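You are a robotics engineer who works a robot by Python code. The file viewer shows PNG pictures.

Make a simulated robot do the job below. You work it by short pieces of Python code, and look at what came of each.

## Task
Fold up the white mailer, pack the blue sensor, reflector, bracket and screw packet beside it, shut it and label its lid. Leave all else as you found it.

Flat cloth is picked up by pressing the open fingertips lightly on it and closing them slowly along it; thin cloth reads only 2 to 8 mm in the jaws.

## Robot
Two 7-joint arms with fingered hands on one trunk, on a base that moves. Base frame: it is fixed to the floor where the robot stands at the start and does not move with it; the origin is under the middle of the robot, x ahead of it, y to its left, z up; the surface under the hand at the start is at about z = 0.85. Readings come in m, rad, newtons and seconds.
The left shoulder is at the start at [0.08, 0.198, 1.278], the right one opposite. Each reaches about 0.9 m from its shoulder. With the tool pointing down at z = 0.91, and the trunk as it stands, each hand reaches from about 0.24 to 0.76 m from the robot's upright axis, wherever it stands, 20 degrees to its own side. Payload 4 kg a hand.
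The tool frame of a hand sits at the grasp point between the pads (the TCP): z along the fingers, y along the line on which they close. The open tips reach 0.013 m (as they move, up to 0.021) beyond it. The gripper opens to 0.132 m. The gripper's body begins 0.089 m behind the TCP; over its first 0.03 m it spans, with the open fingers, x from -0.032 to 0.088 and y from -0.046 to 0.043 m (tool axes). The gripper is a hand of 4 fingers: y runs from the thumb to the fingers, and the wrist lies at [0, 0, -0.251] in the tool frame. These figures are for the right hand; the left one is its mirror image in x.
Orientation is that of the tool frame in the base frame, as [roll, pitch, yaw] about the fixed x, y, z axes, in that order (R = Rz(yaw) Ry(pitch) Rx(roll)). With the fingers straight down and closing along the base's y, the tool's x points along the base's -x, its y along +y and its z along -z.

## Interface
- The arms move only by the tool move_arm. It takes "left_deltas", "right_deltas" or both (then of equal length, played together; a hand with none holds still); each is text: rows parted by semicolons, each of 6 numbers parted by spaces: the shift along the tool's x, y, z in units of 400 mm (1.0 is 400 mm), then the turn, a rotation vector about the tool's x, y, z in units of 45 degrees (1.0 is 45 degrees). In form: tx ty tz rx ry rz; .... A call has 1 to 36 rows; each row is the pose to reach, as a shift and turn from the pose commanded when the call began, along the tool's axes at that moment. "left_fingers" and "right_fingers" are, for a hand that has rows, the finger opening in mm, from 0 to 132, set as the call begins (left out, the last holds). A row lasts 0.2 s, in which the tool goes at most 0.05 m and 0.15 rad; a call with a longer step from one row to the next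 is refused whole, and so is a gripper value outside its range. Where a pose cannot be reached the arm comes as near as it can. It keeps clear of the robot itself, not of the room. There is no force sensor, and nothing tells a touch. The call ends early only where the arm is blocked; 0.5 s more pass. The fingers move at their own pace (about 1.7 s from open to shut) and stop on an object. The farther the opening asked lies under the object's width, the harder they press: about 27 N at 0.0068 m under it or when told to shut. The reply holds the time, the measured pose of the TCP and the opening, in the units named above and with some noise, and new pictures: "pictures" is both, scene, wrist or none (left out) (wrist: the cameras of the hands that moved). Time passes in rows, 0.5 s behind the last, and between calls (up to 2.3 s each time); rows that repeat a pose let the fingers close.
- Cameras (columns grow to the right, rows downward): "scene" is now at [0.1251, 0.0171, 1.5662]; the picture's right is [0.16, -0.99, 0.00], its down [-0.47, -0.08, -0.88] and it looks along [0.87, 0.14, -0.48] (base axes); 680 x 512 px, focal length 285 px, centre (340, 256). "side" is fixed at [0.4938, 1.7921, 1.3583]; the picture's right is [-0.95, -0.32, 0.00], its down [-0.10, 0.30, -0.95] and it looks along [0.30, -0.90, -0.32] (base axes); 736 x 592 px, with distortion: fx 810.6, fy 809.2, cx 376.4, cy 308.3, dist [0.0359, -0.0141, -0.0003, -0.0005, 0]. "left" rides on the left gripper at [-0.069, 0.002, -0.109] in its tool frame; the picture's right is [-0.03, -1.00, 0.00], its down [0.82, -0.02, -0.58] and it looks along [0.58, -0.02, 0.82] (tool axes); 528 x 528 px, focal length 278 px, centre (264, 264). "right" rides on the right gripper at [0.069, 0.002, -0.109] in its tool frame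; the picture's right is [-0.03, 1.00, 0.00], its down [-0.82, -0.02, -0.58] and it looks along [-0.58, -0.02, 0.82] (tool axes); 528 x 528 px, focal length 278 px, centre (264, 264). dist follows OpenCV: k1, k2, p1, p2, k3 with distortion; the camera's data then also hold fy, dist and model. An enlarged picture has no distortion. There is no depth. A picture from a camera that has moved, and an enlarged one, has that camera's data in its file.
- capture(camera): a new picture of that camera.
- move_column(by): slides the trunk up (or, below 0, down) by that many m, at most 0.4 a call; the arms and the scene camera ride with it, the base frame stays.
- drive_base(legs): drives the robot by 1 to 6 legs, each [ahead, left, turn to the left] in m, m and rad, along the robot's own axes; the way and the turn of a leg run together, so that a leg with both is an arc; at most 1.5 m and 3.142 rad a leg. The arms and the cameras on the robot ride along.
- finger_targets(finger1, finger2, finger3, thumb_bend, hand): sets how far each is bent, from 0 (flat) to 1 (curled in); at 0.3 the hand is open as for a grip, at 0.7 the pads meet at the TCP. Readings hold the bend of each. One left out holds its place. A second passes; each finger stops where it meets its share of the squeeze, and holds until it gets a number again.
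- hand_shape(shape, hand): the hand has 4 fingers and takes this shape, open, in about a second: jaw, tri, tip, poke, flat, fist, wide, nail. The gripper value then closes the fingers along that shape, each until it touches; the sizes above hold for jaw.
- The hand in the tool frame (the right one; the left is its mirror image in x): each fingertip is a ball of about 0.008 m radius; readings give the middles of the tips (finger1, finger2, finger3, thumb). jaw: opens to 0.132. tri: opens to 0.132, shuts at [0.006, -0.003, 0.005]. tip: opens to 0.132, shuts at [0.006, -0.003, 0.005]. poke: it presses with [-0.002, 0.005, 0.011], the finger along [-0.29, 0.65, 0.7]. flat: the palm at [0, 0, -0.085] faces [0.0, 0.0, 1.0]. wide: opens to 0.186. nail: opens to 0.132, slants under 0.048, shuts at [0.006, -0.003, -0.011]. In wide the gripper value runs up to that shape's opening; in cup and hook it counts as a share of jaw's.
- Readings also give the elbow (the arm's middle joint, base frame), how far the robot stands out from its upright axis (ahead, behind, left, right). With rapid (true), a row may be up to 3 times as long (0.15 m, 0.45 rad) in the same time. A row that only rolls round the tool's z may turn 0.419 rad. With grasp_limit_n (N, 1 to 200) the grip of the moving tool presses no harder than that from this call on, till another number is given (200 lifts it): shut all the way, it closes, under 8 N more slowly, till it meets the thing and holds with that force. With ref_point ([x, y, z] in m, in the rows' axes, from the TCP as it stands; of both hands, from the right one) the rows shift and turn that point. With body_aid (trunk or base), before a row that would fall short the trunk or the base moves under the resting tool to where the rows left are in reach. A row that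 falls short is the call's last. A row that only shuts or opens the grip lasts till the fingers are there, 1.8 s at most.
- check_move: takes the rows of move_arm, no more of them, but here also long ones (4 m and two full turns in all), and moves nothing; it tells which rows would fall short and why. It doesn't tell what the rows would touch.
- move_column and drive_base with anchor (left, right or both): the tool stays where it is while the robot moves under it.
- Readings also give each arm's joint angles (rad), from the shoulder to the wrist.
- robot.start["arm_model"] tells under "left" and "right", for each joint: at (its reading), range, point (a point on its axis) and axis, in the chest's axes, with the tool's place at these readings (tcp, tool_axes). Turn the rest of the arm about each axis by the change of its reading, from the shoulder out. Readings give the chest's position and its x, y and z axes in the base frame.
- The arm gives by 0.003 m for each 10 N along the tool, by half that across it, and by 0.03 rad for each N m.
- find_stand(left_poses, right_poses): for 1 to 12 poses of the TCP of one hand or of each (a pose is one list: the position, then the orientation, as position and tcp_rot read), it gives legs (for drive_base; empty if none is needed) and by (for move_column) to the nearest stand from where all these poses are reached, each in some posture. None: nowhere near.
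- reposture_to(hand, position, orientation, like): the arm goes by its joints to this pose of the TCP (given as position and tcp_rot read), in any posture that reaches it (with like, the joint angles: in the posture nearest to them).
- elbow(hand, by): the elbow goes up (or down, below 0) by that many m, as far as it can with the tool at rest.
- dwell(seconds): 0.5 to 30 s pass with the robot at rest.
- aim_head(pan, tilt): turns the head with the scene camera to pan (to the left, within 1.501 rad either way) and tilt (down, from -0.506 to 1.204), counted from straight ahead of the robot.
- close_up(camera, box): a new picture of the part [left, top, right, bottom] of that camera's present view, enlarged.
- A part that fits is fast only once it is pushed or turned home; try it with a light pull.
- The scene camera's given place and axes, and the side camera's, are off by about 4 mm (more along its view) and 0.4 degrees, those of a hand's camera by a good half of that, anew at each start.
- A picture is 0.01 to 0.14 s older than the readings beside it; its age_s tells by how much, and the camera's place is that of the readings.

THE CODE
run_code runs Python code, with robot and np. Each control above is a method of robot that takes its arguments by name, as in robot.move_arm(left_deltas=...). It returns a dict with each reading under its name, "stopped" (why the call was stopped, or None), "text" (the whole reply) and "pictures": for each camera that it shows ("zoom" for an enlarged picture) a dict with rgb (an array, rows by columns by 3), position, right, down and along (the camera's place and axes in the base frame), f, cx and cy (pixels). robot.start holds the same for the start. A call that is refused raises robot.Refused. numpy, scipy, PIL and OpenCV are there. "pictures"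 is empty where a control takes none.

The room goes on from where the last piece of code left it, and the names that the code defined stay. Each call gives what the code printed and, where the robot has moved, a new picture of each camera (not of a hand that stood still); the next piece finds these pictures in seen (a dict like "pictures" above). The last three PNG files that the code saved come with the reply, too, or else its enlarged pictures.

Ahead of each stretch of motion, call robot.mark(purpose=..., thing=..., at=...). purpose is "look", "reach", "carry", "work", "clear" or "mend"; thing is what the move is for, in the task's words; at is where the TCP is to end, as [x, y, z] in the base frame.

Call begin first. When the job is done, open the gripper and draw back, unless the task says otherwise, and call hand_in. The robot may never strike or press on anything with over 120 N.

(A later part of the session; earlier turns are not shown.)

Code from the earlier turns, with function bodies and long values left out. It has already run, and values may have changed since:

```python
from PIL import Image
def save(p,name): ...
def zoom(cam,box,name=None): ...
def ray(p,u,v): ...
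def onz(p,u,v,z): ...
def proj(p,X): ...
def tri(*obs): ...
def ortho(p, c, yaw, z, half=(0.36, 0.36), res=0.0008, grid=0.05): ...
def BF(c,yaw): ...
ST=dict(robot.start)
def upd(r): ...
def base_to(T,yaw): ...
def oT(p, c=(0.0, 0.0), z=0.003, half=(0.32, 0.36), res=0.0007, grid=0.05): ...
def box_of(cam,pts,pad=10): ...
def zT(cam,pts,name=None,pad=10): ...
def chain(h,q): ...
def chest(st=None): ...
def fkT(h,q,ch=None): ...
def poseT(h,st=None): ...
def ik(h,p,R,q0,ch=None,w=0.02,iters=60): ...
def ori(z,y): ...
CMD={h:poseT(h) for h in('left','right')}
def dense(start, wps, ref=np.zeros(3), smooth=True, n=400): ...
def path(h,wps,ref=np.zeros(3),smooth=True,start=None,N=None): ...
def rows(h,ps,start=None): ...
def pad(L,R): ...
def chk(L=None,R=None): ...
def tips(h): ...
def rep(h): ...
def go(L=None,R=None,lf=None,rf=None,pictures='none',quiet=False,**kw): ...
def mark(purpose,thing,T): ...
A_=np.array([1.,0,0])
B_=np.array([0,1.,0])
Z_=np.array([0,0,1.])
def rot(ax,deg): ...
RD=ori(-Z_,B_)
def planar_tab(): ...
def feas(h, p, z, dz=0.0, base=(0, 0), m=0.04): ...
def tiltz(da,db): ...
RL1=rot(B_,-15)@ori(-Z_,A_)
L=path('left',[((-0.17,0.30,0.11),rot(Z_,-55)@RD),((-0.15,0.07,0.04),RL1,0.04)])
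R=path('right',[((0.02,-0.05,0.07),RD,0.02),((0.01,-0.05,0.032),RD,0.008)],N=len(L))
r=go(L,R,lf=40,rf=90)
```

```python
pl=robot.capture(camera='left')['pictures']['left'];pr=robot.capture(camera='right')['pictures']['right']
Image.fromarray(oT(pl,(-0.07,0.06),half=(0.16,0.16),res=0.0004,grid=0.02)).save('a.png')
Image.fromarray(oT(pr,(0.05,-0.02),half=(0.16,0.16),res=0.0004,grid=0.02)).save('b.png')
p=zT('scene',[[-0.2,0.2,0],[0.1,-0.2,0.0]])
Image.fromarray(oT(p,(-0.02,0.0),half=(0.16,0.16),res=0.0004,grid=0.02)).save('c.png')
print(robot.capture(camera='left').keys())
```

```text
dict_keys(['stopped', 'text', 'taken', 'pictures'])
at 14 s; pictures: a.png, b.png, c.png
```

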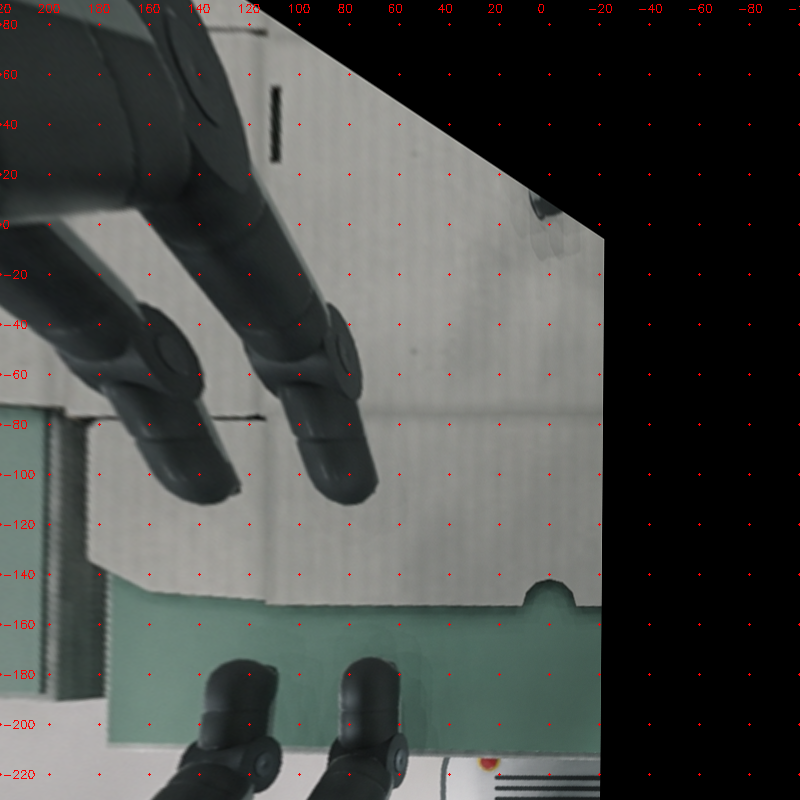

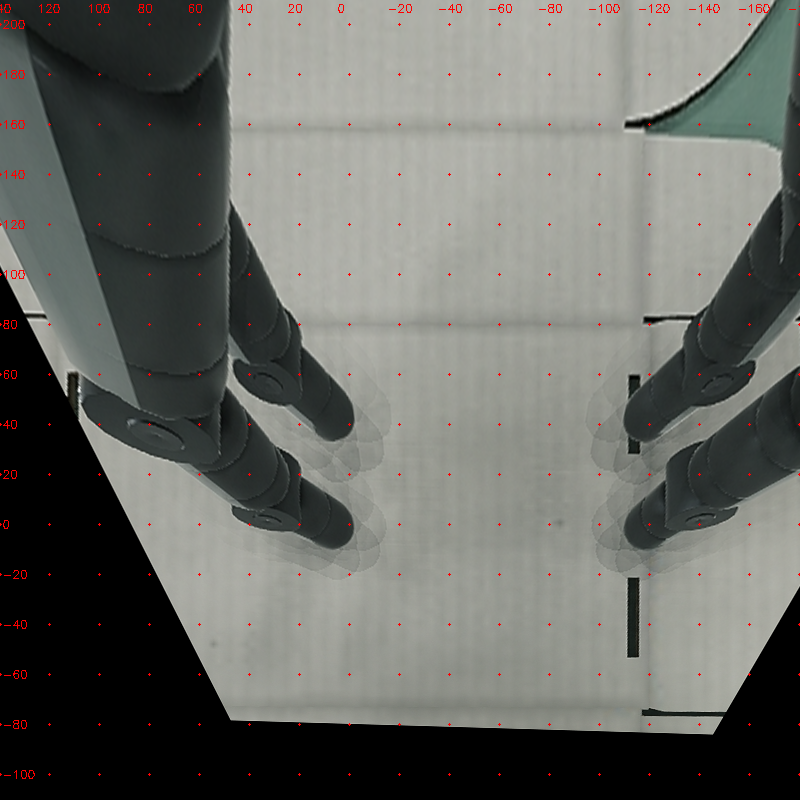

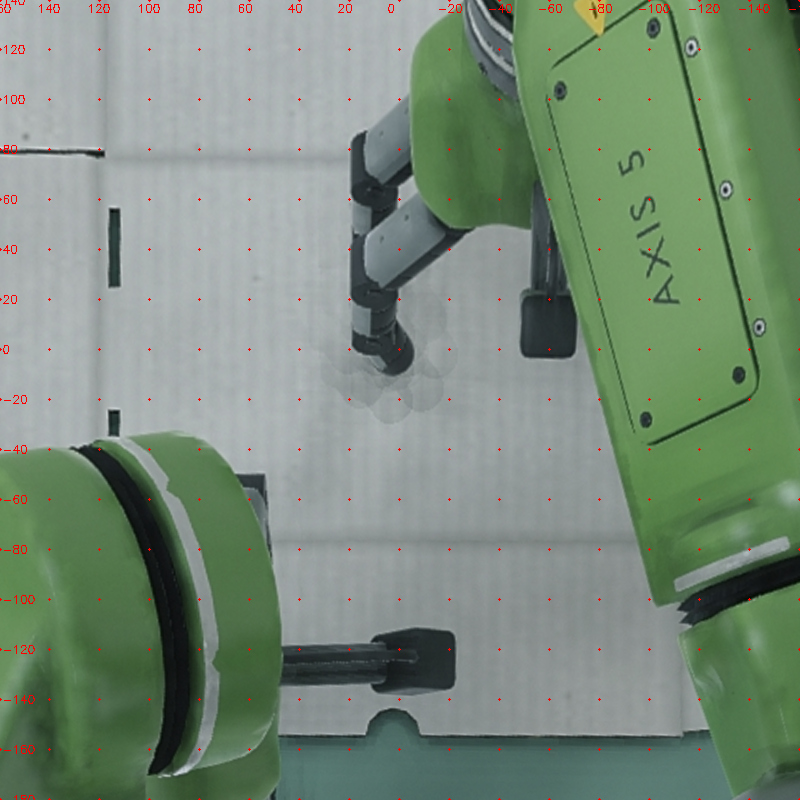

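```python
NAIL=np.array([0,-0.025,-0.0004])
RL1=rot(B_,-10)@ori(-Z_,A_)
L=path('left',[((-0.161,0.07,0.008),RL1,0.015),((-0.160,0.07,-0.002),RL1,0.004)],ref=NAIL)
R=path('right',[((0.01,-0.046,0.019),RD,0.006),((0.01,-0.046,0.0125),RD,0.002)],N=len(L))
mark('reach','white mailer',L[-1][0])
r=go(L,R)
def nailT(h='left'):
    p,R=poseT(h);return p+R@NAIL
print(nailT())
zT('side',[[-0.2,0.07,0],[-0.11,0.07,0.04]],'a.png')
```

```text
TEXT ["left joints allow a turn about the tool's z of: [6.109, -0.175]", "right joints allow a turn about the tool's z of: [1.92, -4.189]"]
left at [-0.1369  0.0682  0.0028] err mm [-1.5932 -1.8247  0.8527] rot err [ 0.001  -0.0031  0.0031] open 0.0397 
 q [-0.475, -0.365, 0.365, 1.859, 2.34, 2.101, 2.887] elbow [-0.4506  0.2068  0.198 ] 
 tips tool [[-0.0181, 0.0276, -0.0111], [0.0183, 0.0284, -0.0112], [0.0179, -0.0289, -0.0117], [-0.0172, -0.0281, -0.0111]] 
 tips T [[-111.6, 50.1, 18.6], [-111.0, 86.5, 18.9], [-167.5, 86.0, 9.2], [-166.5, 50.9, 8.7]]
right at [ 0.007  -0.0466  0.0168] err mm [-3.0117 -0.5667  4.3   ] rot err [ 0.0006 -0.004  -0.0015] open 0.09 
 q [-0.339, 0.274, 0.222, 1.312, 2.32, 2.271, 1.087] elbow [-0.2829 -0.1429  0.2338] 
 tips tool [[0.0189, 0.0526, 0.0048], [-0.0181, 0.0537, 0.0051], [-0.0187, -0.0535, 0.004], [0.0177, -0.0531, 0.0063]] 
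 tips T [[-11.8, 6.1, 12.0], [25.2, 7.1, 11.8], [25.6, -100.1, 12.8], [-10.8, -99.6, 10.4]]
[-0.1616  0.0681 -0.0012]
at 16 s; pictures: scene, right, left, side, a.png
```

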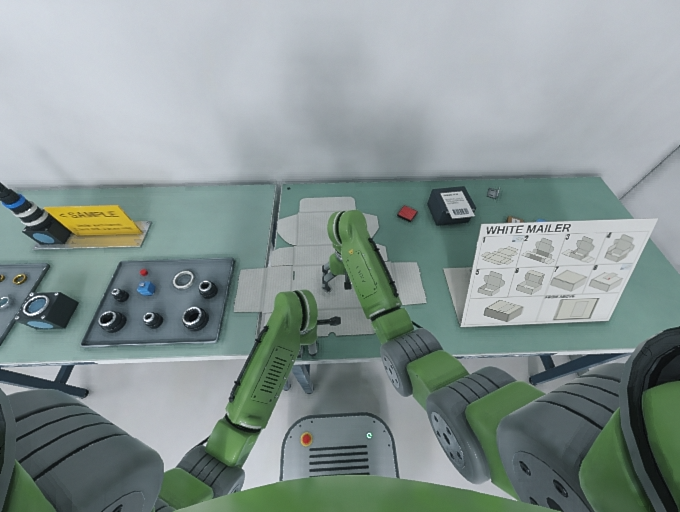

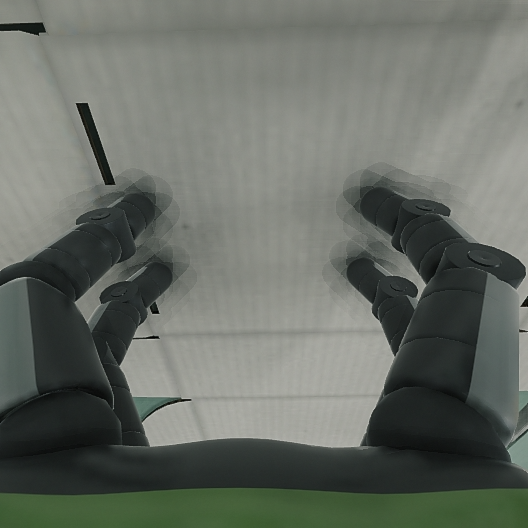

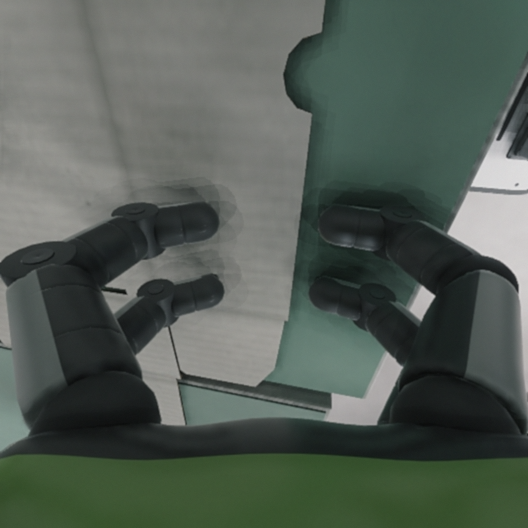

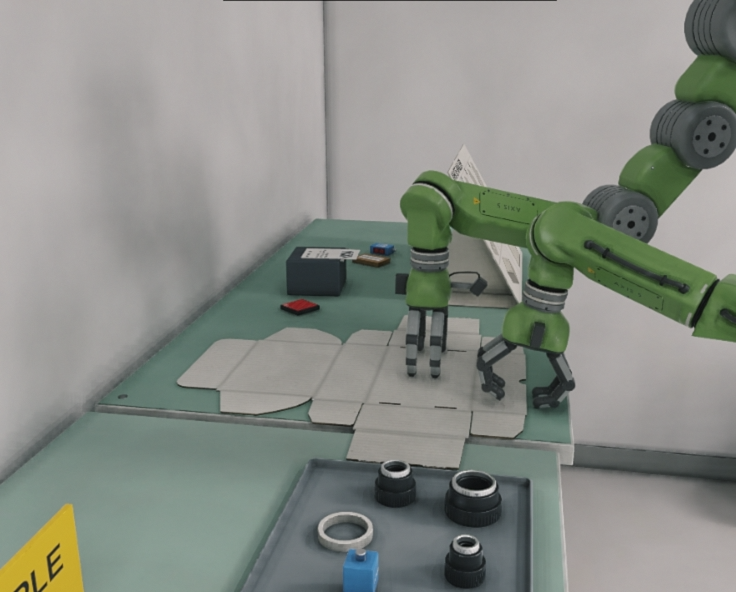

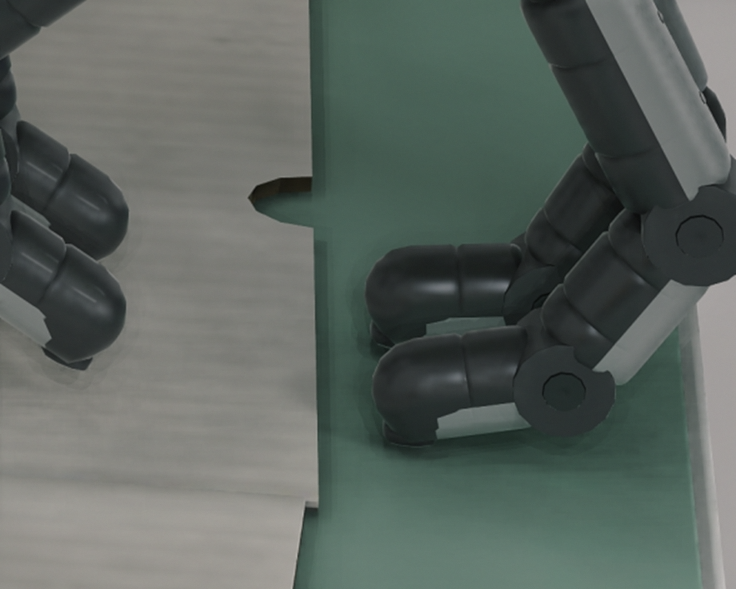

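```python
def arcF(th,r=0.0735,b=0.07): # nail tip on the front wall's outer face, wall at th degrees
    t=np.radians(th);return np.array([-0.0745-r*np.cos(t)-0.003*np.sin(t)*0.7,b,0.002+r*np.sin(t)-0.003*np.cos(t)])
mark('work','white mailer',arcF(25))
L=path('left',[((-0.155,0.07,-0.0035),RL1,0.004),((-0.148,0.07,-0.003),RL1,0.003)],ref=NAIL)
r=go(L);print(nailT())
zT('side',[[-0.2,0.07,0],[-0.11,0.07,0.04]],'a.png')
```

```text
TEXT ["left joints allow a turn about the tool's z of: [5.934, -0.175]"]
left at [-0.1257  0.0673  0.003 ] err mm [-2.3802 -2.6673  2.0527] rot err [ 0.     -0.0011  0.0011] open 0.0407 
 q [-0.456, -0.33, 0.363, 1.824, 2.346, 2.098, 2.869] elbow [-0.441   0.2014  0.1982] 
 tips tool [[-0.0181, 0.0276, -0.0111], [0.0183, 0.0284, -0.0112], [0.0179, -0.0289, -0.0117], [-0.0179, -0.029, -0.0107]] 
 tips T [[-100.4, 49.3, 18.8], [-99.7, 85.7, 19.0], [-156.2, 85.2, 9.5], [-156.1, 49.4, 8.5]]
[-0.1504  0.0673 -0.001 ]
at 17 s; pictures: scene, left, side, a.png
```

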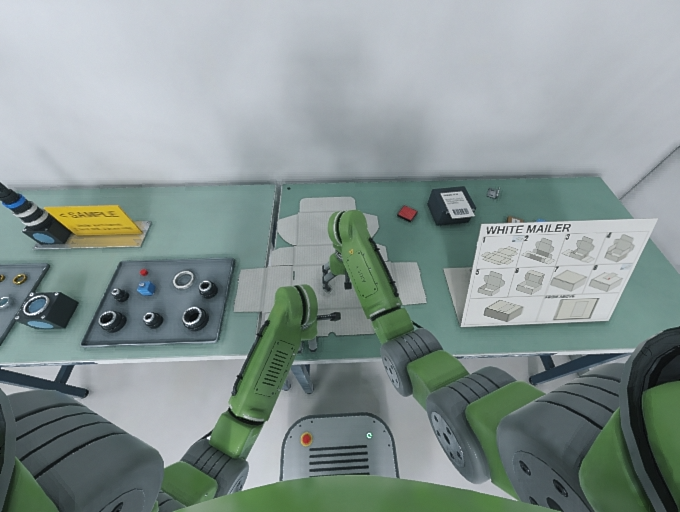

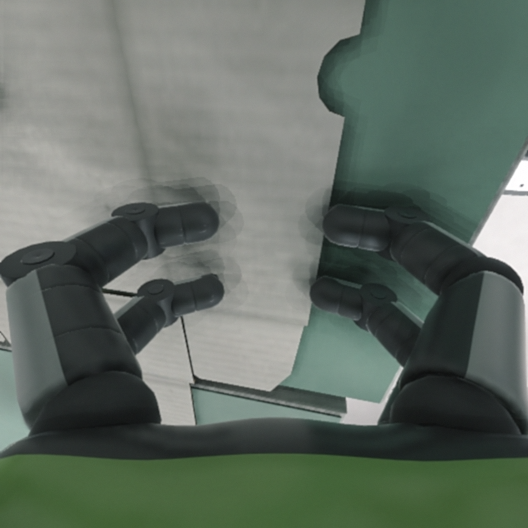

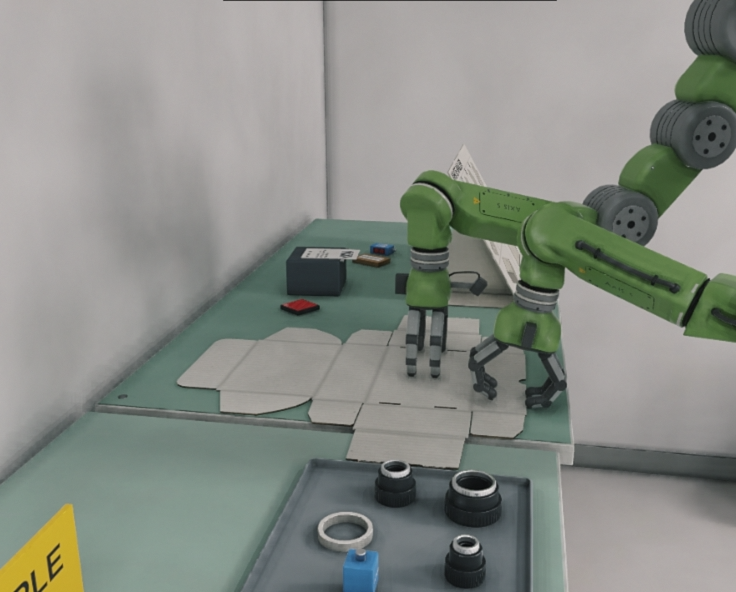

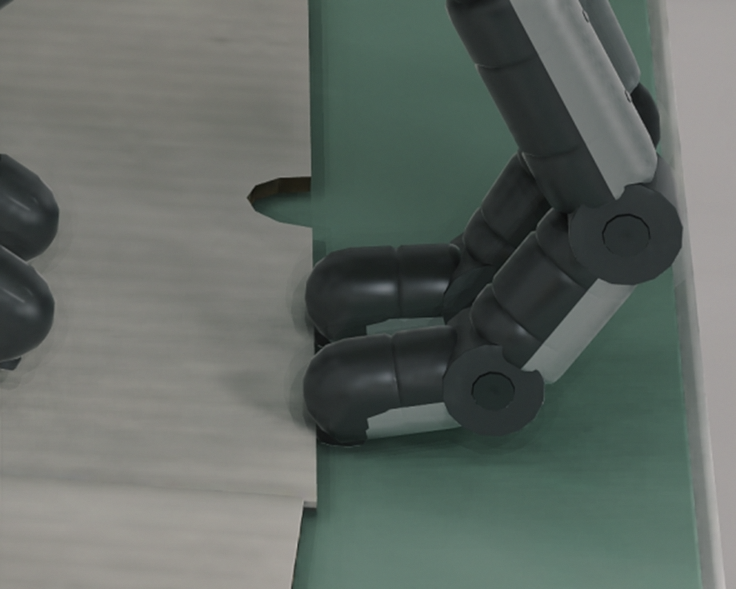

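```python
def arcF(th,r=0.0705,b=0.07):
    t=np.radians(th);return np.array([-0.0755-r*np.cos(t),b,-0.001+r*np.sin(t)])
L=path('left',[((-0.146,0.07,-0.003),RL1,0.002)]+[(arcF(t),RL1,0.005 if t<12 else 0.008) for t in(3,10,20,30)],ref=NAIL)
r=go(L);print(nailT())
zT('side',[[-0.2,0.07,0],[-0.08,0.07,0.07]],'a.png')
```

```text
TEXT ["left joints allow a turn about the tool's z of: [5.934, -0.349]"]
left at [-0.1121  0.0689  0.0409] err mm [-0.2807 -1.0579  2.7027] rot err [-0.001   0.0029  0.0021] open 0.0398 
 q [-0.433, -0.323, 0.459, 1.831, 2.243, 2.272, 2.731] elbow [-0.4236  0.193   0.203 ] 
 tips tool [[-0.0181, 0.0276, -0.0111], [0.0183, 0.0284, -0.0112], [0.0179, -0.0289, -0.0117], [-0.0185, -0.0276, -0.0112]] 
 tips T [[-86.8, 50.9, 56.6], [-86.1, 87.3, 56.8], [-142.7, 86.8, 47.5], [-141.2, 50.4, 47.2]]
[-0.1368  0.0689  0.037 ]
at 19 s; pictures: scene, left, side, a.png
```

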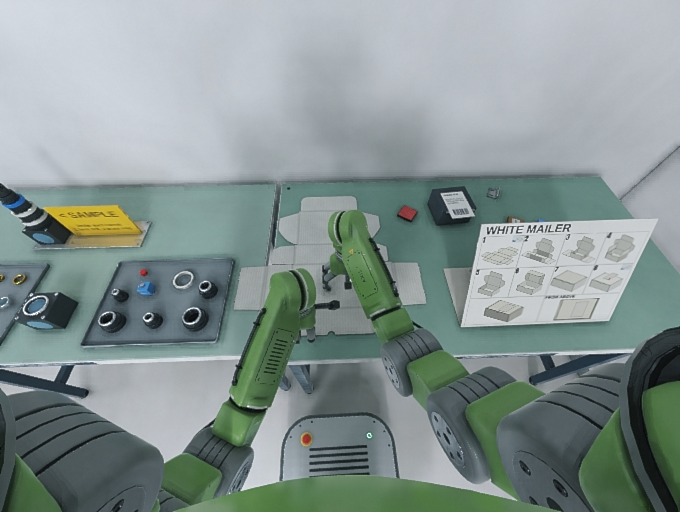

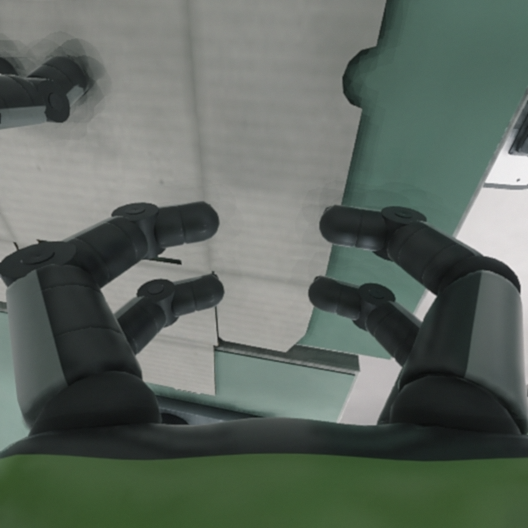

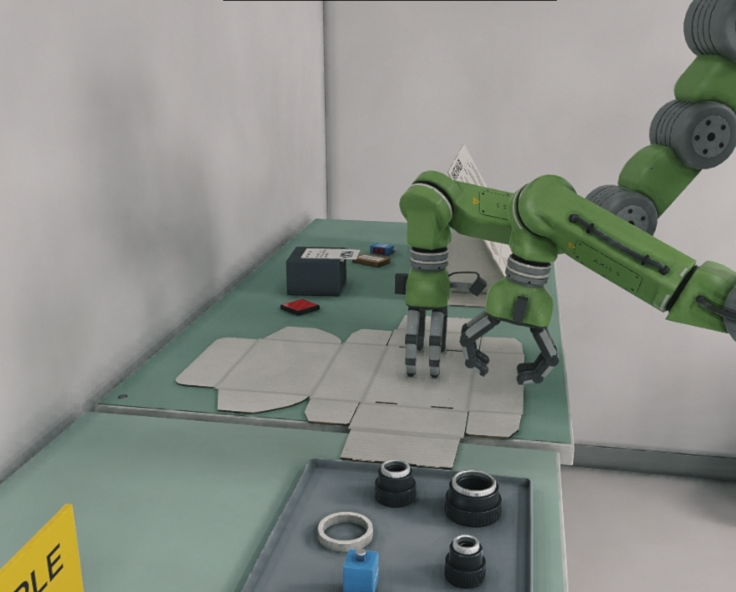

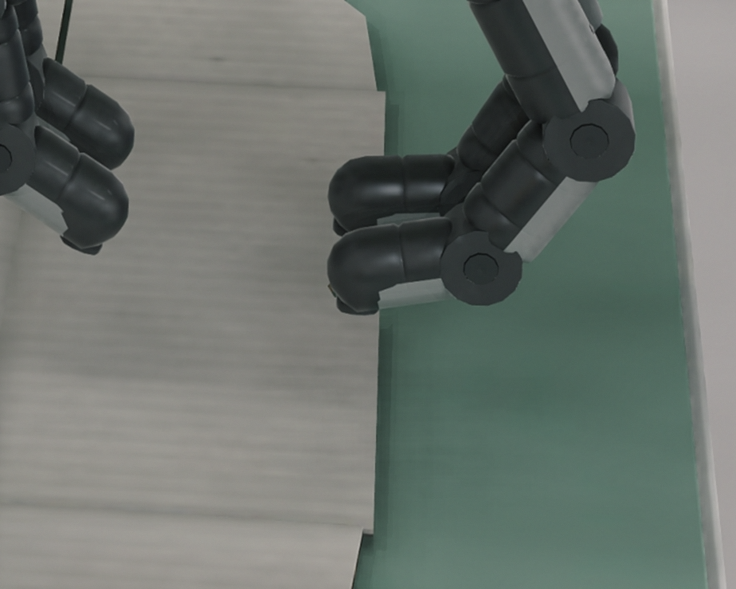

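```python
zoom('side',[420,360,560,475],'a.png')
pl=robot.capture(camera='left')['pictures']['left']
Image.fromarray(oT(pl,(-0.07,0.06),half=(0.16,0.16),res=0.0004,grid=0.02)).save('b.png')
p=zT('scene',[[-0.2,0.3,0],[-0.2,-0.3,0],[0.38,0.2,0],[0.38,-0.2,0]])
Image.fromarray(oT(p,(0.1,0))).save('c.png');rep('right')
```

```text
right at [ 0.0083 -0.0485  0.0171] err mm [-1.7108 -2.5052  4.6   ] rot err [ 0.0006 -0.003  -0.0015] open 0.0897 
 q [-0.337, 0.274, 0.222, 1.314, 2.323, 2.269, 1.089] elbow [-0.2829 -0.1429  0.2338] 
 tips tool [[0.0189, 0.0526, 0.0048], [-0.0184, 0.0536, 0.0051], [-0.0187, -0.0535, 0.004], [0.0177, -0.0531, 0.0063]] 
 tips T [[-10.5, 4.1, 12.3], [26.8, 5.1, 12.1], [26.9, -102.0, 13.1], [-9.5, -101.6, 10.7]]
at 19 s; pictures: a.png, b.png, c.png
```

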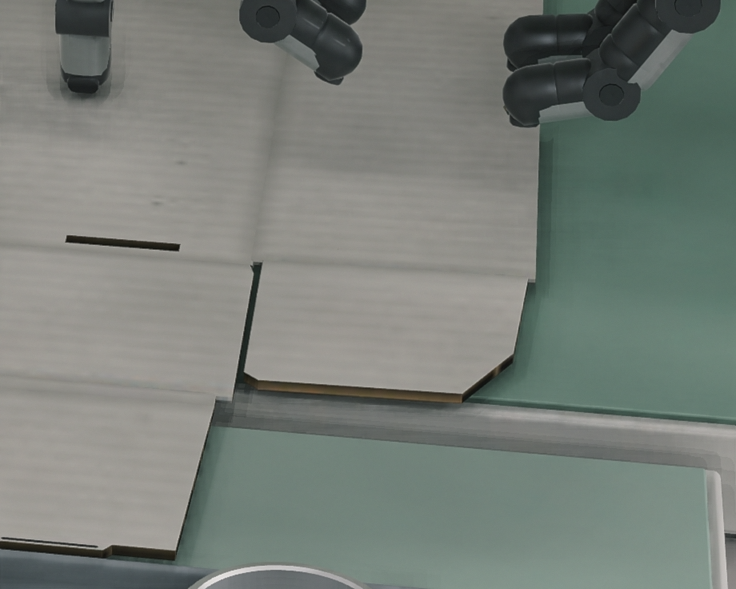

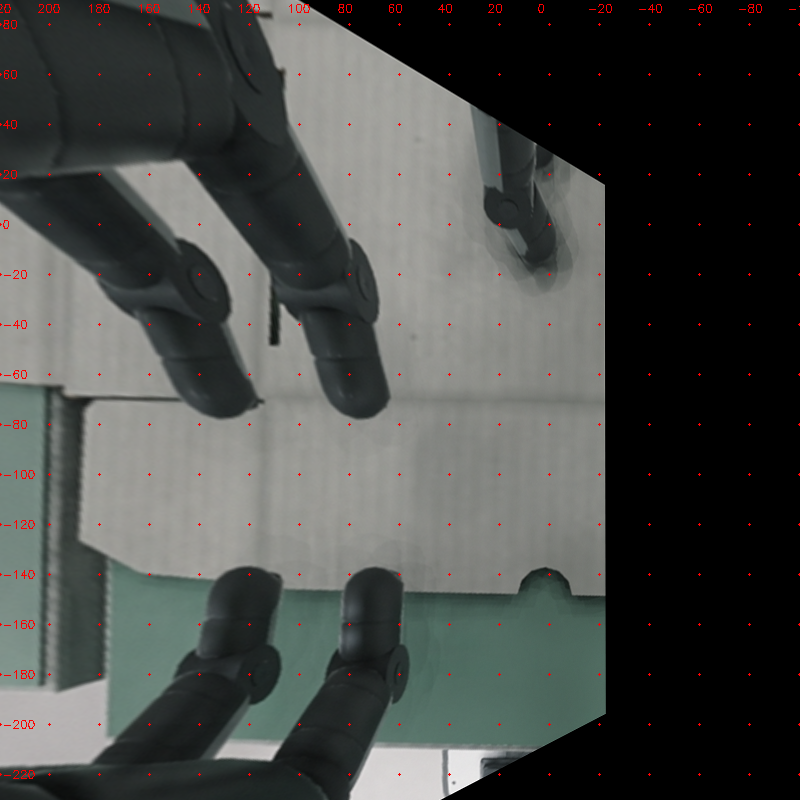

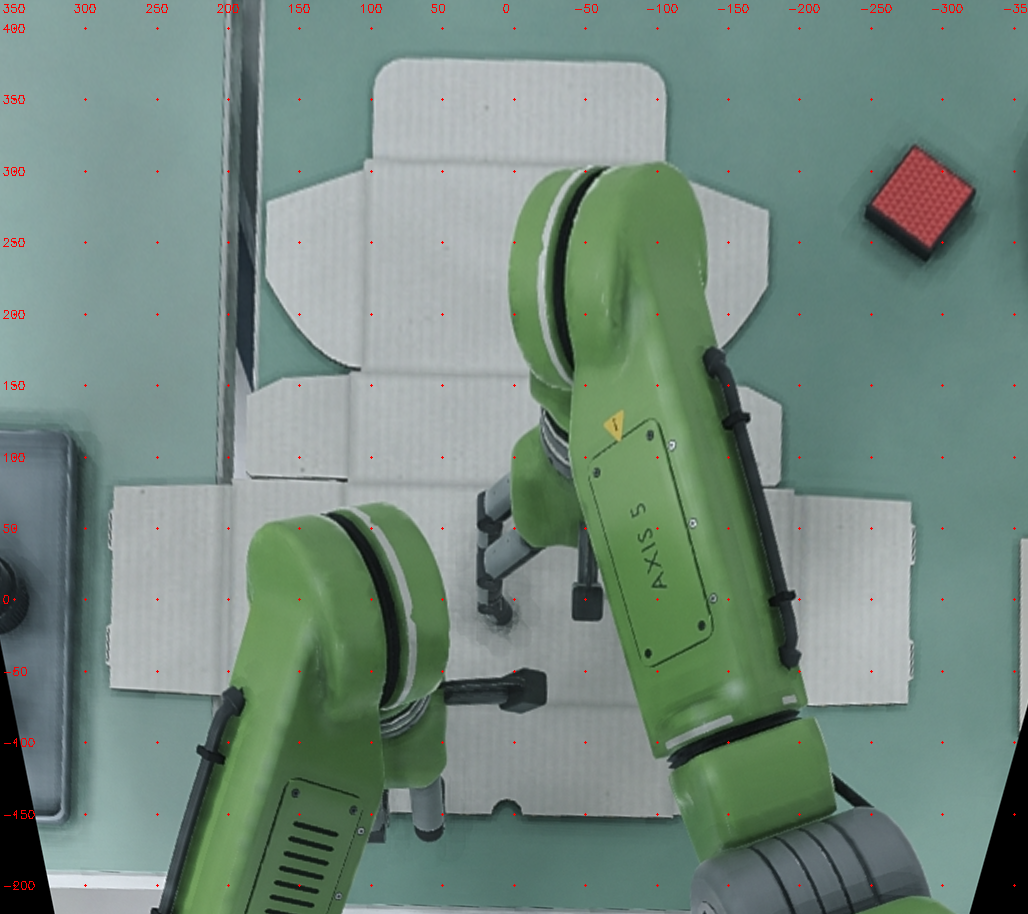

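```python
for b in(0.08,0.05,0.02,-0.02):
    print(b,[(lambda f:'--' if len(f)==0 else '%d(ez %.2f-%.2f)'%(len(f),f[:,5].min(),f[:,5].max()))(feas('left',(-0.2,b,-0.005),tiltz(t,0))) for t in(15,25,30,35)])
RL2=rot(B_,-27)@ori(-Z_,A_)
BALL=np.array([0,-0.0283,-0.0113])
for b in(0.07,0.03):
    L=path('left',[((-0.2,b,0.04),RL2),((-0.26,b,0.02),RL2),((-0.258,b,-0.012),RL2),((-0.228,b,-0.012),RL2)],ref=BALL);chk(L)
```

```text
0.08 ['15(ez 0.20-0.28)', '11(ez 0.22-0.28)', '9(ez 0.23-0.28)', '10(ez 0.23-0.28)']
0.05 ['17(ez 0.20-0.29)', '14(ez 0.21-0.28)', '11(ez 0.21-0.28)', '10(ez 0.22-0.28)']
0.02 ['18(ez 0.20-0.30)', '17(ez 0.20-0.29)', '16(ez 0.20-0.29)', '13(ez 0.21-0.28)']
-0.02 ['22(ez 0.19-0.32)', '20(ez 0.19-0.31)', '19(ez 0.20-0.30)', '19(ez 0.20-0.30)']
5 rows: left hand would fall short: row 2, 3, 4, 5 (row 2: joint 7 at its end (1 is at the shoulder); short by 0.016 m and 0.07 rad; another posture of the arm reaches the last pose; with body_aid the robot looks for a place from which the rows are in reach)
left fingertips at the last pose, as now bent (base frame): [[0.606, 0.678, 0.865], [0.6, 0.713, 0.865], [0.551, 0.705, 0.839], [0.556, 0.67, 0.839]]
5 rows: left hand would fall short: row 2, 3, 4, 5 (row 2: joint 7 at its end (1 is at the shoulder); short by 0.027 m and 0.105 rad; another posture of the arm reaches the last pose; with body_aid the robot looks for a place from which the rows are in reach)
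left fingertips at the last pose, as now bent (base frame): [[0.612, 0.639, 0.865], [0.606, 0.674, 0.865], [0.557, 0.666, 0.839], [0.563, 0.63, 0.839]]
at 19 s; pictures: scene, side
```

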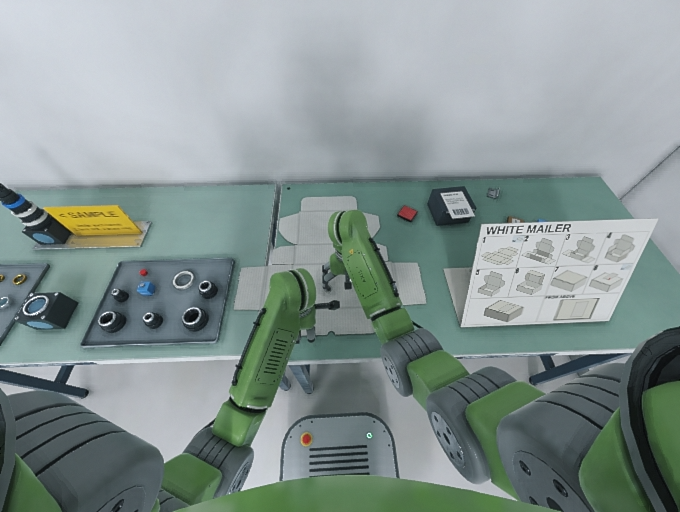

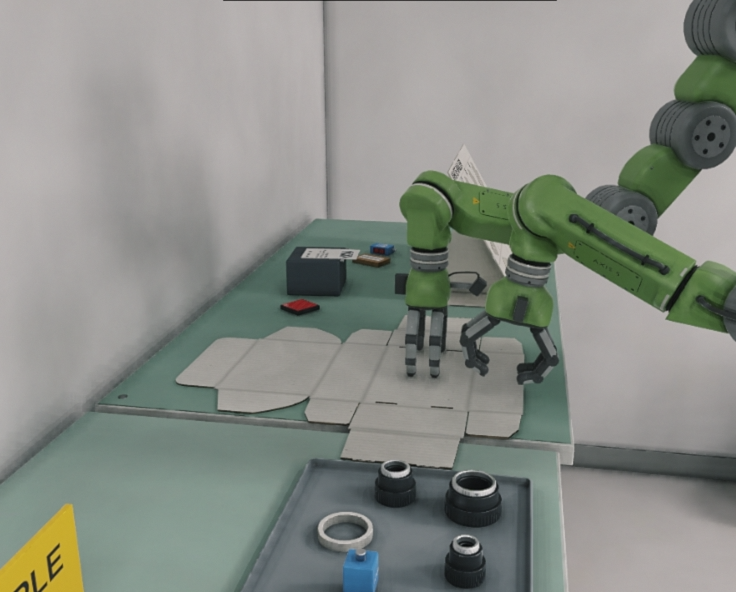

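```python
BALL=np.array([0,-0.031,-0.0113])
RL2=rot(Z_,-20)@rot(B_,-30)@ori(-Z_,A_)
L=path('left',[((-0.205,0.07,0.035),rot(Z_,-15)@rot(B_,-24)@ori(-Z_,A_),0.03),((-0.229,0.07,0.015),RL2,0.015),((-0.231,0.07,-0.013),RL2,0.01)],ref=BALL)
R0=CMD['right'];R=[R0]*3+path('right',[((0.0,-0.046,0.0125),RD,0.005),((-0.075,-0.046,0.0125),rot(Z_,1)@RD,0.012),((-0.083,-0.046,0.0125),rot(Z_,1)@RD,0.005)])
print(len(L),len(R));t=chk(L,R)
if 'every row' in t:
    mark('carry','white mailer',(-0.083,-0.046,0.0125))
    r=go(L,R,lf=46)
    zT('side',[[-0.28,0.07,-0.03],[-0.12,0.07,0.07]],'a.png')
    p=zT('scene',[[-0.28,0.3,0],[-0.28,-0.3,0],[0.3,0.2,0],[0.3,-0.2,0]])
    Image.fromarray(oT(p,(0.02,0))).save('c.png')
```

```text
8 13
13 rows: left hand would fall short: row 5, 6, 7, 8, 9, 10, 11, 12, 13 (row 5: joint 7 at its end (1 is at the shoulder); short by 0.013 m and 0.052 rad; another posture of the arm reaches the last pose; with body_aid the robot looks for a place from which the rows are in reach)
left fingertips at the last pose, as now bent (base frame): [[0.597, 0.66, 0.868], [0.604, 0.695, 0.868], [0.556, 0.704, 0.84], [0.55, 0.669, 0.84]]
right fingertips at the last pose, as now bent (base frame): [[0.687, 0.645, 0.859], [0.722, 0.653, 0.859], [0.741, 0.547, 0.859], [0.706, 0.541, 0.858]]
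at 19 s; pictures: scene, side
```

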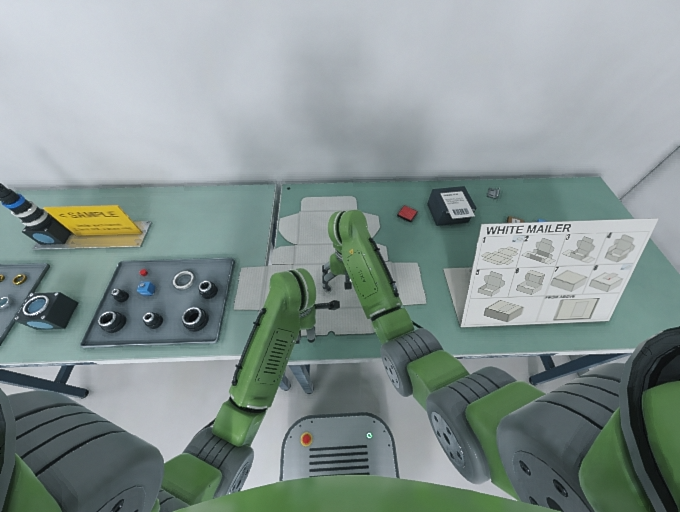

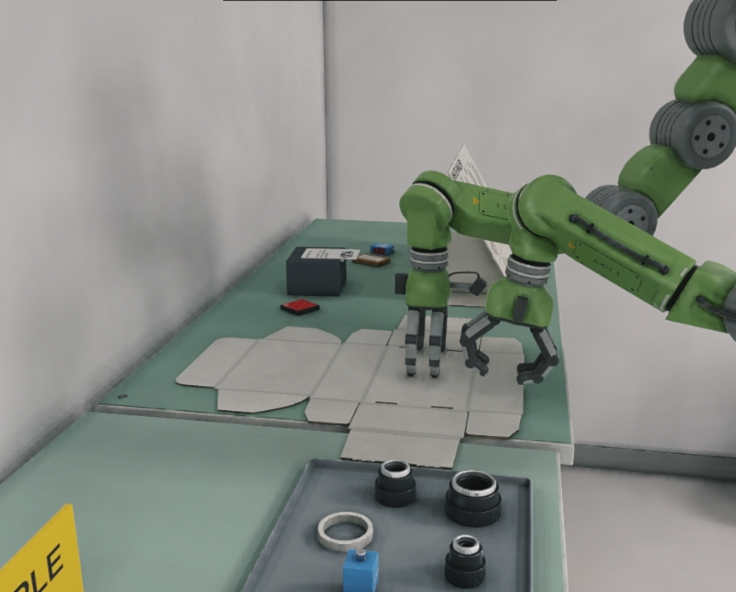

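```python
def ikpath(h,ps,q=None,verbose=True,ch=None):
    q=np.array(ST[h+'_joint angles'] if q is None else q);out=[]
    for p,R in ps:
        q,e=ik(h,p,R,q,ch);out.append(np.r_[q,e])
    out=np.array(out)
    if verbose:print('max err',out[:,7].max().round(4),'\n min',out[:,:7].min(0).round(2),'\n max',out[:,:7].max(0).round(2),'\n end',out[-1,:7].round(2))
    return out
for yw,b,ln in[(-28,0.07,28),(-35,0.07,28),(-28,0.04,28),(-40,0.05,28)]:
    RL2=rot(Z_,yw)@rot(B_,-ln)@ori(-Z_,A_)
    L=path('left',[((-0.205,b,0.035),rot(Z_,yw*.9)@rot(B_,-22)@ori(-Z_,A_),0.03),((-0.231,b,0.015),RL2,0.015),((-0.233,b,-0.013),RL2,0.01)],ref=BALL)
    print(yw,b);o=ikpath('left',L);chk(L)
```

```text
-28 0.07
max err 0.0001 
 min [-0.6  -0.7   0.16  1.92  2.33  1.35  2.68] 
 max [-0.45 -0.39  0.43  2.21  2.7   2.15  2.88] 
 end [-0.6  -0.68  0.16  2.15  2.7   1.35  2.88]
9 rows: every row is in reach
left fingertips at the last pose, as now bent (base frame): [[0.592, 0.653, 0.866], [0.603, 0.687, 0.866], [0.556, 0.703, 0.84], [0.545, 0.669, 0.84]]
-35 0.07
max err 0.0002 
 min [-0.53 -0.71  0.17  1.9   2.33  1.35  2.55] 
 max [-0.44 -0.38  0.43  2.21  2.8   2.17  2.69] 
 end [-0.53 -0.69  0.17  2.15  2.8   1.35  2.67]
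10 rows: every row is in reach
left fingertips at the last pose, as now bent (base frame): [[0.587, 0.648, 0.866], [0.603, 0.68, 0.866], [0.558, 0.702, 0.84], [0.543, 0.669, 0.84]]
-28 0.04
max err 0.0025 
 min [-0.74 -0.64 -0.21  1.9   2.32  1.44  2.74] 
 max [-0.49 -0.37  0.42  2.32  2.62  2.16  2.98] 
 end [-0.73 -0.42 -0.21  2.32  2.62  1.44  2.98]
9 rows: every row is in reach
left fingertips at the last pose, as now bent (base frame): [[0.597, 0.623, 0.866], [0.608, 0.658, 0.866], [0.561, 0.673, 0.84], [0.55, 0.639, 0.839]]
-40 0.05
max err 0.0 
 min [-0.59 -0.67  0.18  1.89  2.32  1.37  2.51] 
 max [-0.46 -0.36  0.43  2.18  2.81  2.18  2.69] 
 end [-0.59 -0.66  0.18  2.12  2.81  1.37  2.64]
10 rows: every row is in reach
left fingertips at the last pose, as now bent (base frame): [[0.587, 0.625, 0.866], [0.606, 0.656, 0.866], [0.563, 0.681, 0.84], [0.545, 0.65, 0.84]]
at 19 s; pictures: scene, side
```

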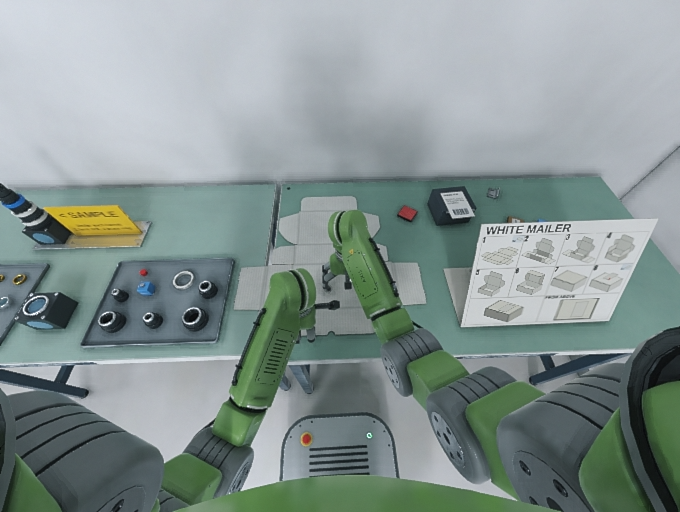

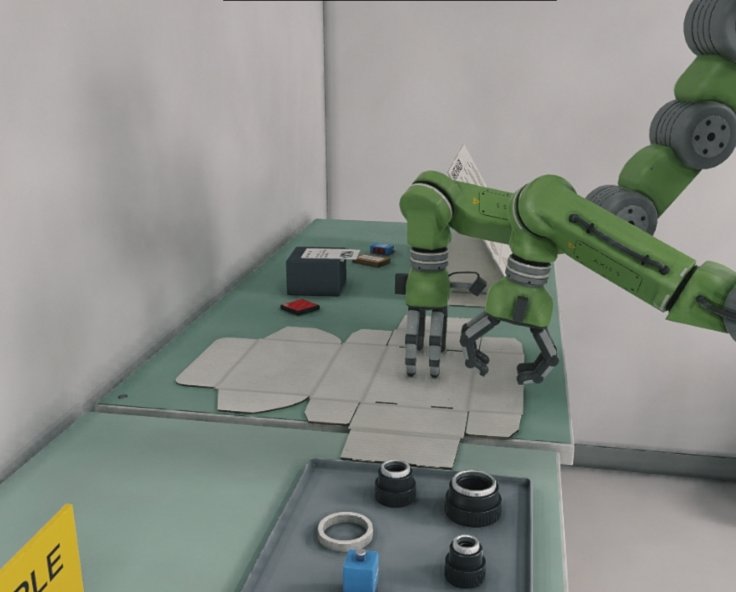

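```python
yw,b,ln=-28,0.07,28
RL2=rot(Z_,yw)@rot(B_,-ln)@ori(-Z_,A_)
L=path('left',[((-0.205,b,0.035),rot(Z_,yw*.9)@rot(B_,-22)@ori(-Z_,A_),0.03),((-0.231,b,0.015),RL2,0.015),((-0.233,b,-0.0135),RL2,0.01)],ref=BALL)
R0=CMD['right'];R=[R0]*4+path('right',[((0.0,-0.046,0.0125),RD,0.005),((-0.078,-0.046,0.0125),rot(Z_,1)@RD,0.012),((-0.086,-0.046,0.0125),rot(Z_,1)@RD,0.005)])
print(len(L),len(R));t=chk(L,R)
if 'every row' in t:
    mark('carry','white mailer',(-0.086,-0.046,0.0125))
    r=go(L,R,lf=46)
    zT('side',[[-0.28,0.07,-0.03],[-0.12,0.07,0.07]],'a.png')
    p=zT('scene',[[-0.28,0.3,0],[-0.28,-0.3,0],[0.3,0.2,0],[0.3,-0.2,0]])
    Image.fromarray(oT(p,(0.02,0))).save('c.png')
```

```text
9 15
15 rows: every row is in reach
left fingertips at the last pose, as now bent (base frame): [[0.592, 0.653, 0.865], [0.603, 0.687, 0.865], [0.556, 0.703, 0.839], [0.545, 0.669, 0.839]]
right fingertips at the last pose, as now bent (base frame): [[0.684, 0.645, 0.859], [0.719, 0.652, 0.859], [0.738, 0.547, 0.859], [0.703, 0.54, 0.858]]
TEXT ["left joints allow a turn about the tool's z of: [5.934, 0.0]", "right joints allow a turn about the tool's z of: [1.92, -4.189]"]
left at [-0.2054  0.0538 -0.0074] err mm [-1.2281 -0.8941  1.5237] rot err [-0.0009 -0.0017  0.0008] open 0.0473 
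 q [-0.625, -0.684, 0.162, 2.157, 2.686, 1.358, 2.909] elbow [-0.5596  0.2863  0.2305] 
 tips tool [[-0.0182, 0.0312, -0.0108], [0.0186, 0.0315, -0.0109], [0.0178, -0.0311, -0.0116], [-0.0184, -0.0309, -0.0113]] 
 tips T [[-194.1, 27.2, 16.8], [-176.7, 59.6, 17.1], [-226.1, 84.9, -11.8], [-242.8, 52.8, -12.0]]
right at [-0.0865 -0.0471  0.0175] err mm [-0.4556 -1.1122  5.    ] rot err [ 0.0017 -0.006  -0.0009] open 0.0903 
 q [-0.421, -0.049, 0.33, 1.614, 2.217, 2.419, 1.051] elbow [-0.3627 -0.1719  0.204 ] 
 tips tool [[0.0189, 0.0526, 0.0048], [-0.0179, 0.0534, 0.0054], [-0.0187, -0.0535, 0.004], [0.0177, -0.0531, 0.0063]] 
 tips T [[-106.2, 5.2, 12.7], [-69.4, 6.6, 12.3], [-66.8, -100.3, 13.5], [-103.2, -100.5, 11.0]]
at 23 s; pictures: scene, right, left, side, a.png, c.png
```

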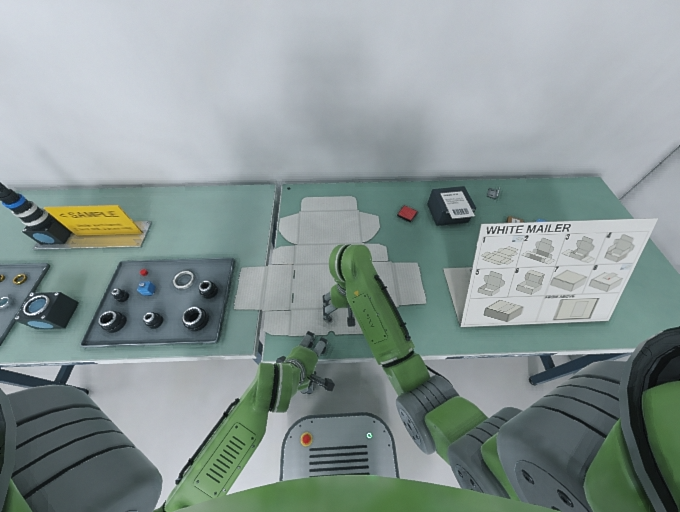

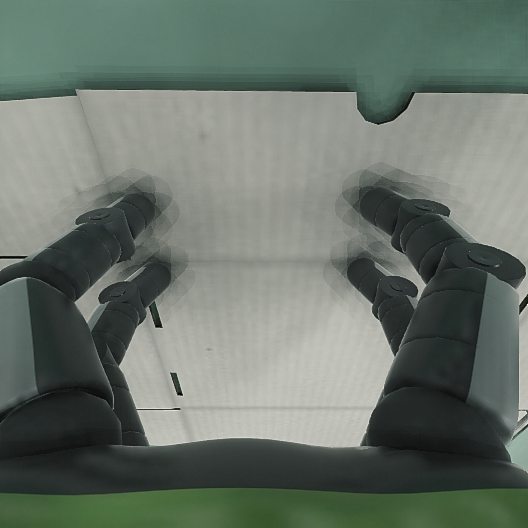

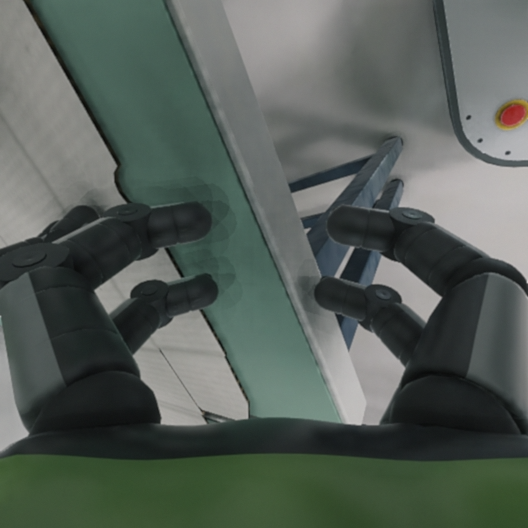

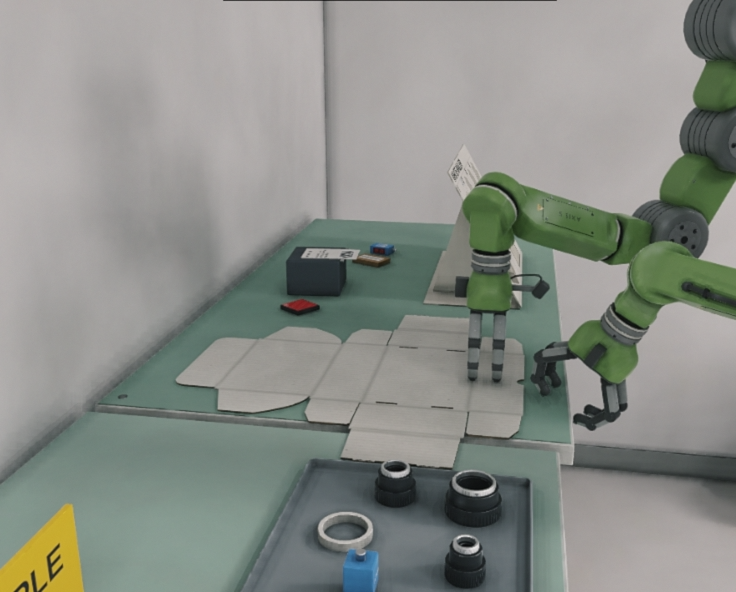

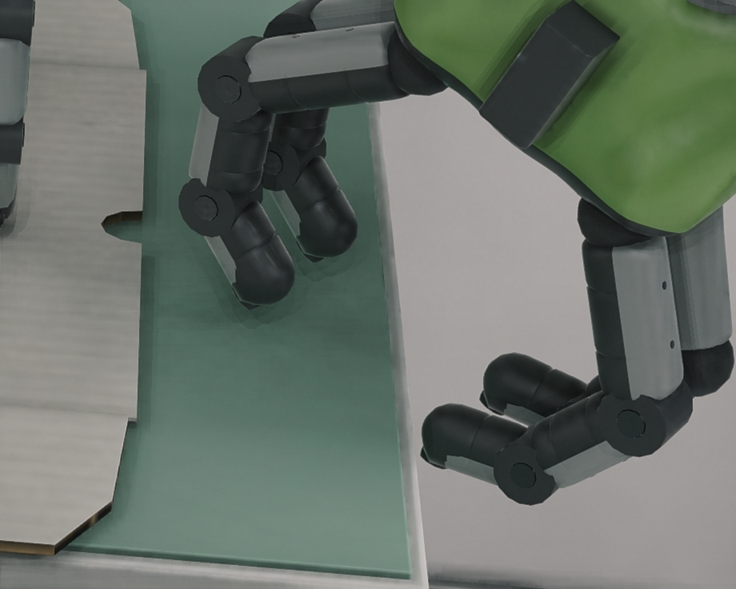

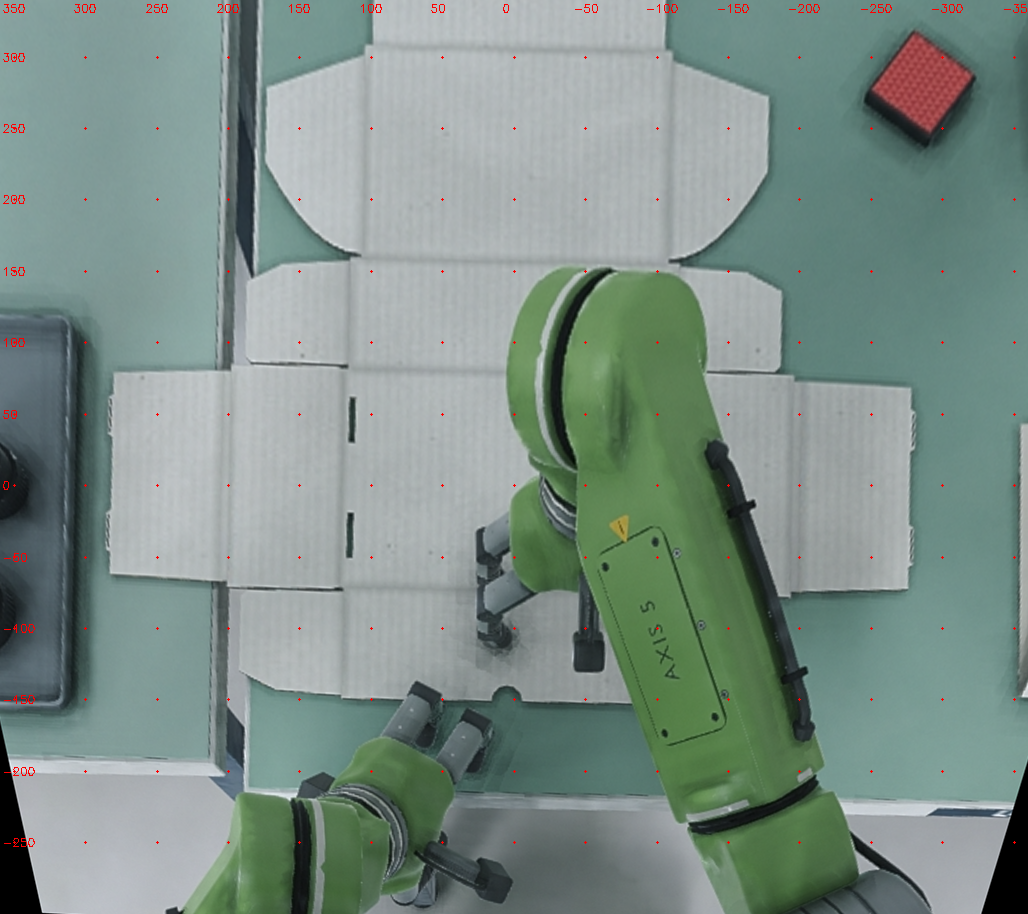

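```python
mark('mend','white mailer',(0.025,-0.03,0.0115))
R=path('right',[((-0.075,-0.045,0.03),RD,0.012),((0.015,-0.03,0.03),RD,0.025),((0.025,-0.03,0.02),RD,0.008),((0.025,-0.03,0.0105),RD,0.004)])
R+=path('right',[((0.015,-0.03,0.0105),RD,0.005),((-0.02,-0.03,0.0105),rot(Z_,0.5)@RD,0.01)],start=R[-1])
t=chk(None,R)
r=go(None,R,rf=132)
p=zT('scene',[[-0.28,0.3,0],[-0.28,-0.3,0],[0.3,0.2,0],[0.3,-0.2,0]])
Image.fromarray(oT(p,(0.02,0))).save('c.png');zT('side',[[-0.06,0.04,0],[0.02,0.04,0.04]],'a.png')
```

```text
16 rows: every row is in reach
right fingertips at the last pose, as now bent (base frame): [[0.747, 0.671, 0.857], [0.782, 0.677, 0.857], [0.8, 0.573, 0.857], [0.765, 0.567, 0.856]]
TEXT ["right joints allow a turn about the tool's z of: [1.92, -4.189]"]
right at [-0.0223 -0.0306  0.015 ] err mm [-2.2921 -0.5696  4.5   ] rot err [-0.0006 -0.002   0.0018] open 0.1316 
 q [-0.393, 0.192, 0.251, 1.386, 2.295, 2.307, 1.107] elbow [-0.3042 -0.1477  0.2237] 
 tips tool [[0.0179, 0.0738, 0.0055], [-0.0185, 0.0745, 0.0051], [-0.0179, -0.0741, 0.0051], [0.0183, -0.0752, 0.0052]] 
 tips T [[-41.0, 43.0, 9.4], [-4.6, 44.1, 9.9], [-3.6, -104.5, 10.0], [-39.8, -106.0, 9.8]]
at 26 s; pictures: scene, right, side, c.png, a.png
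```

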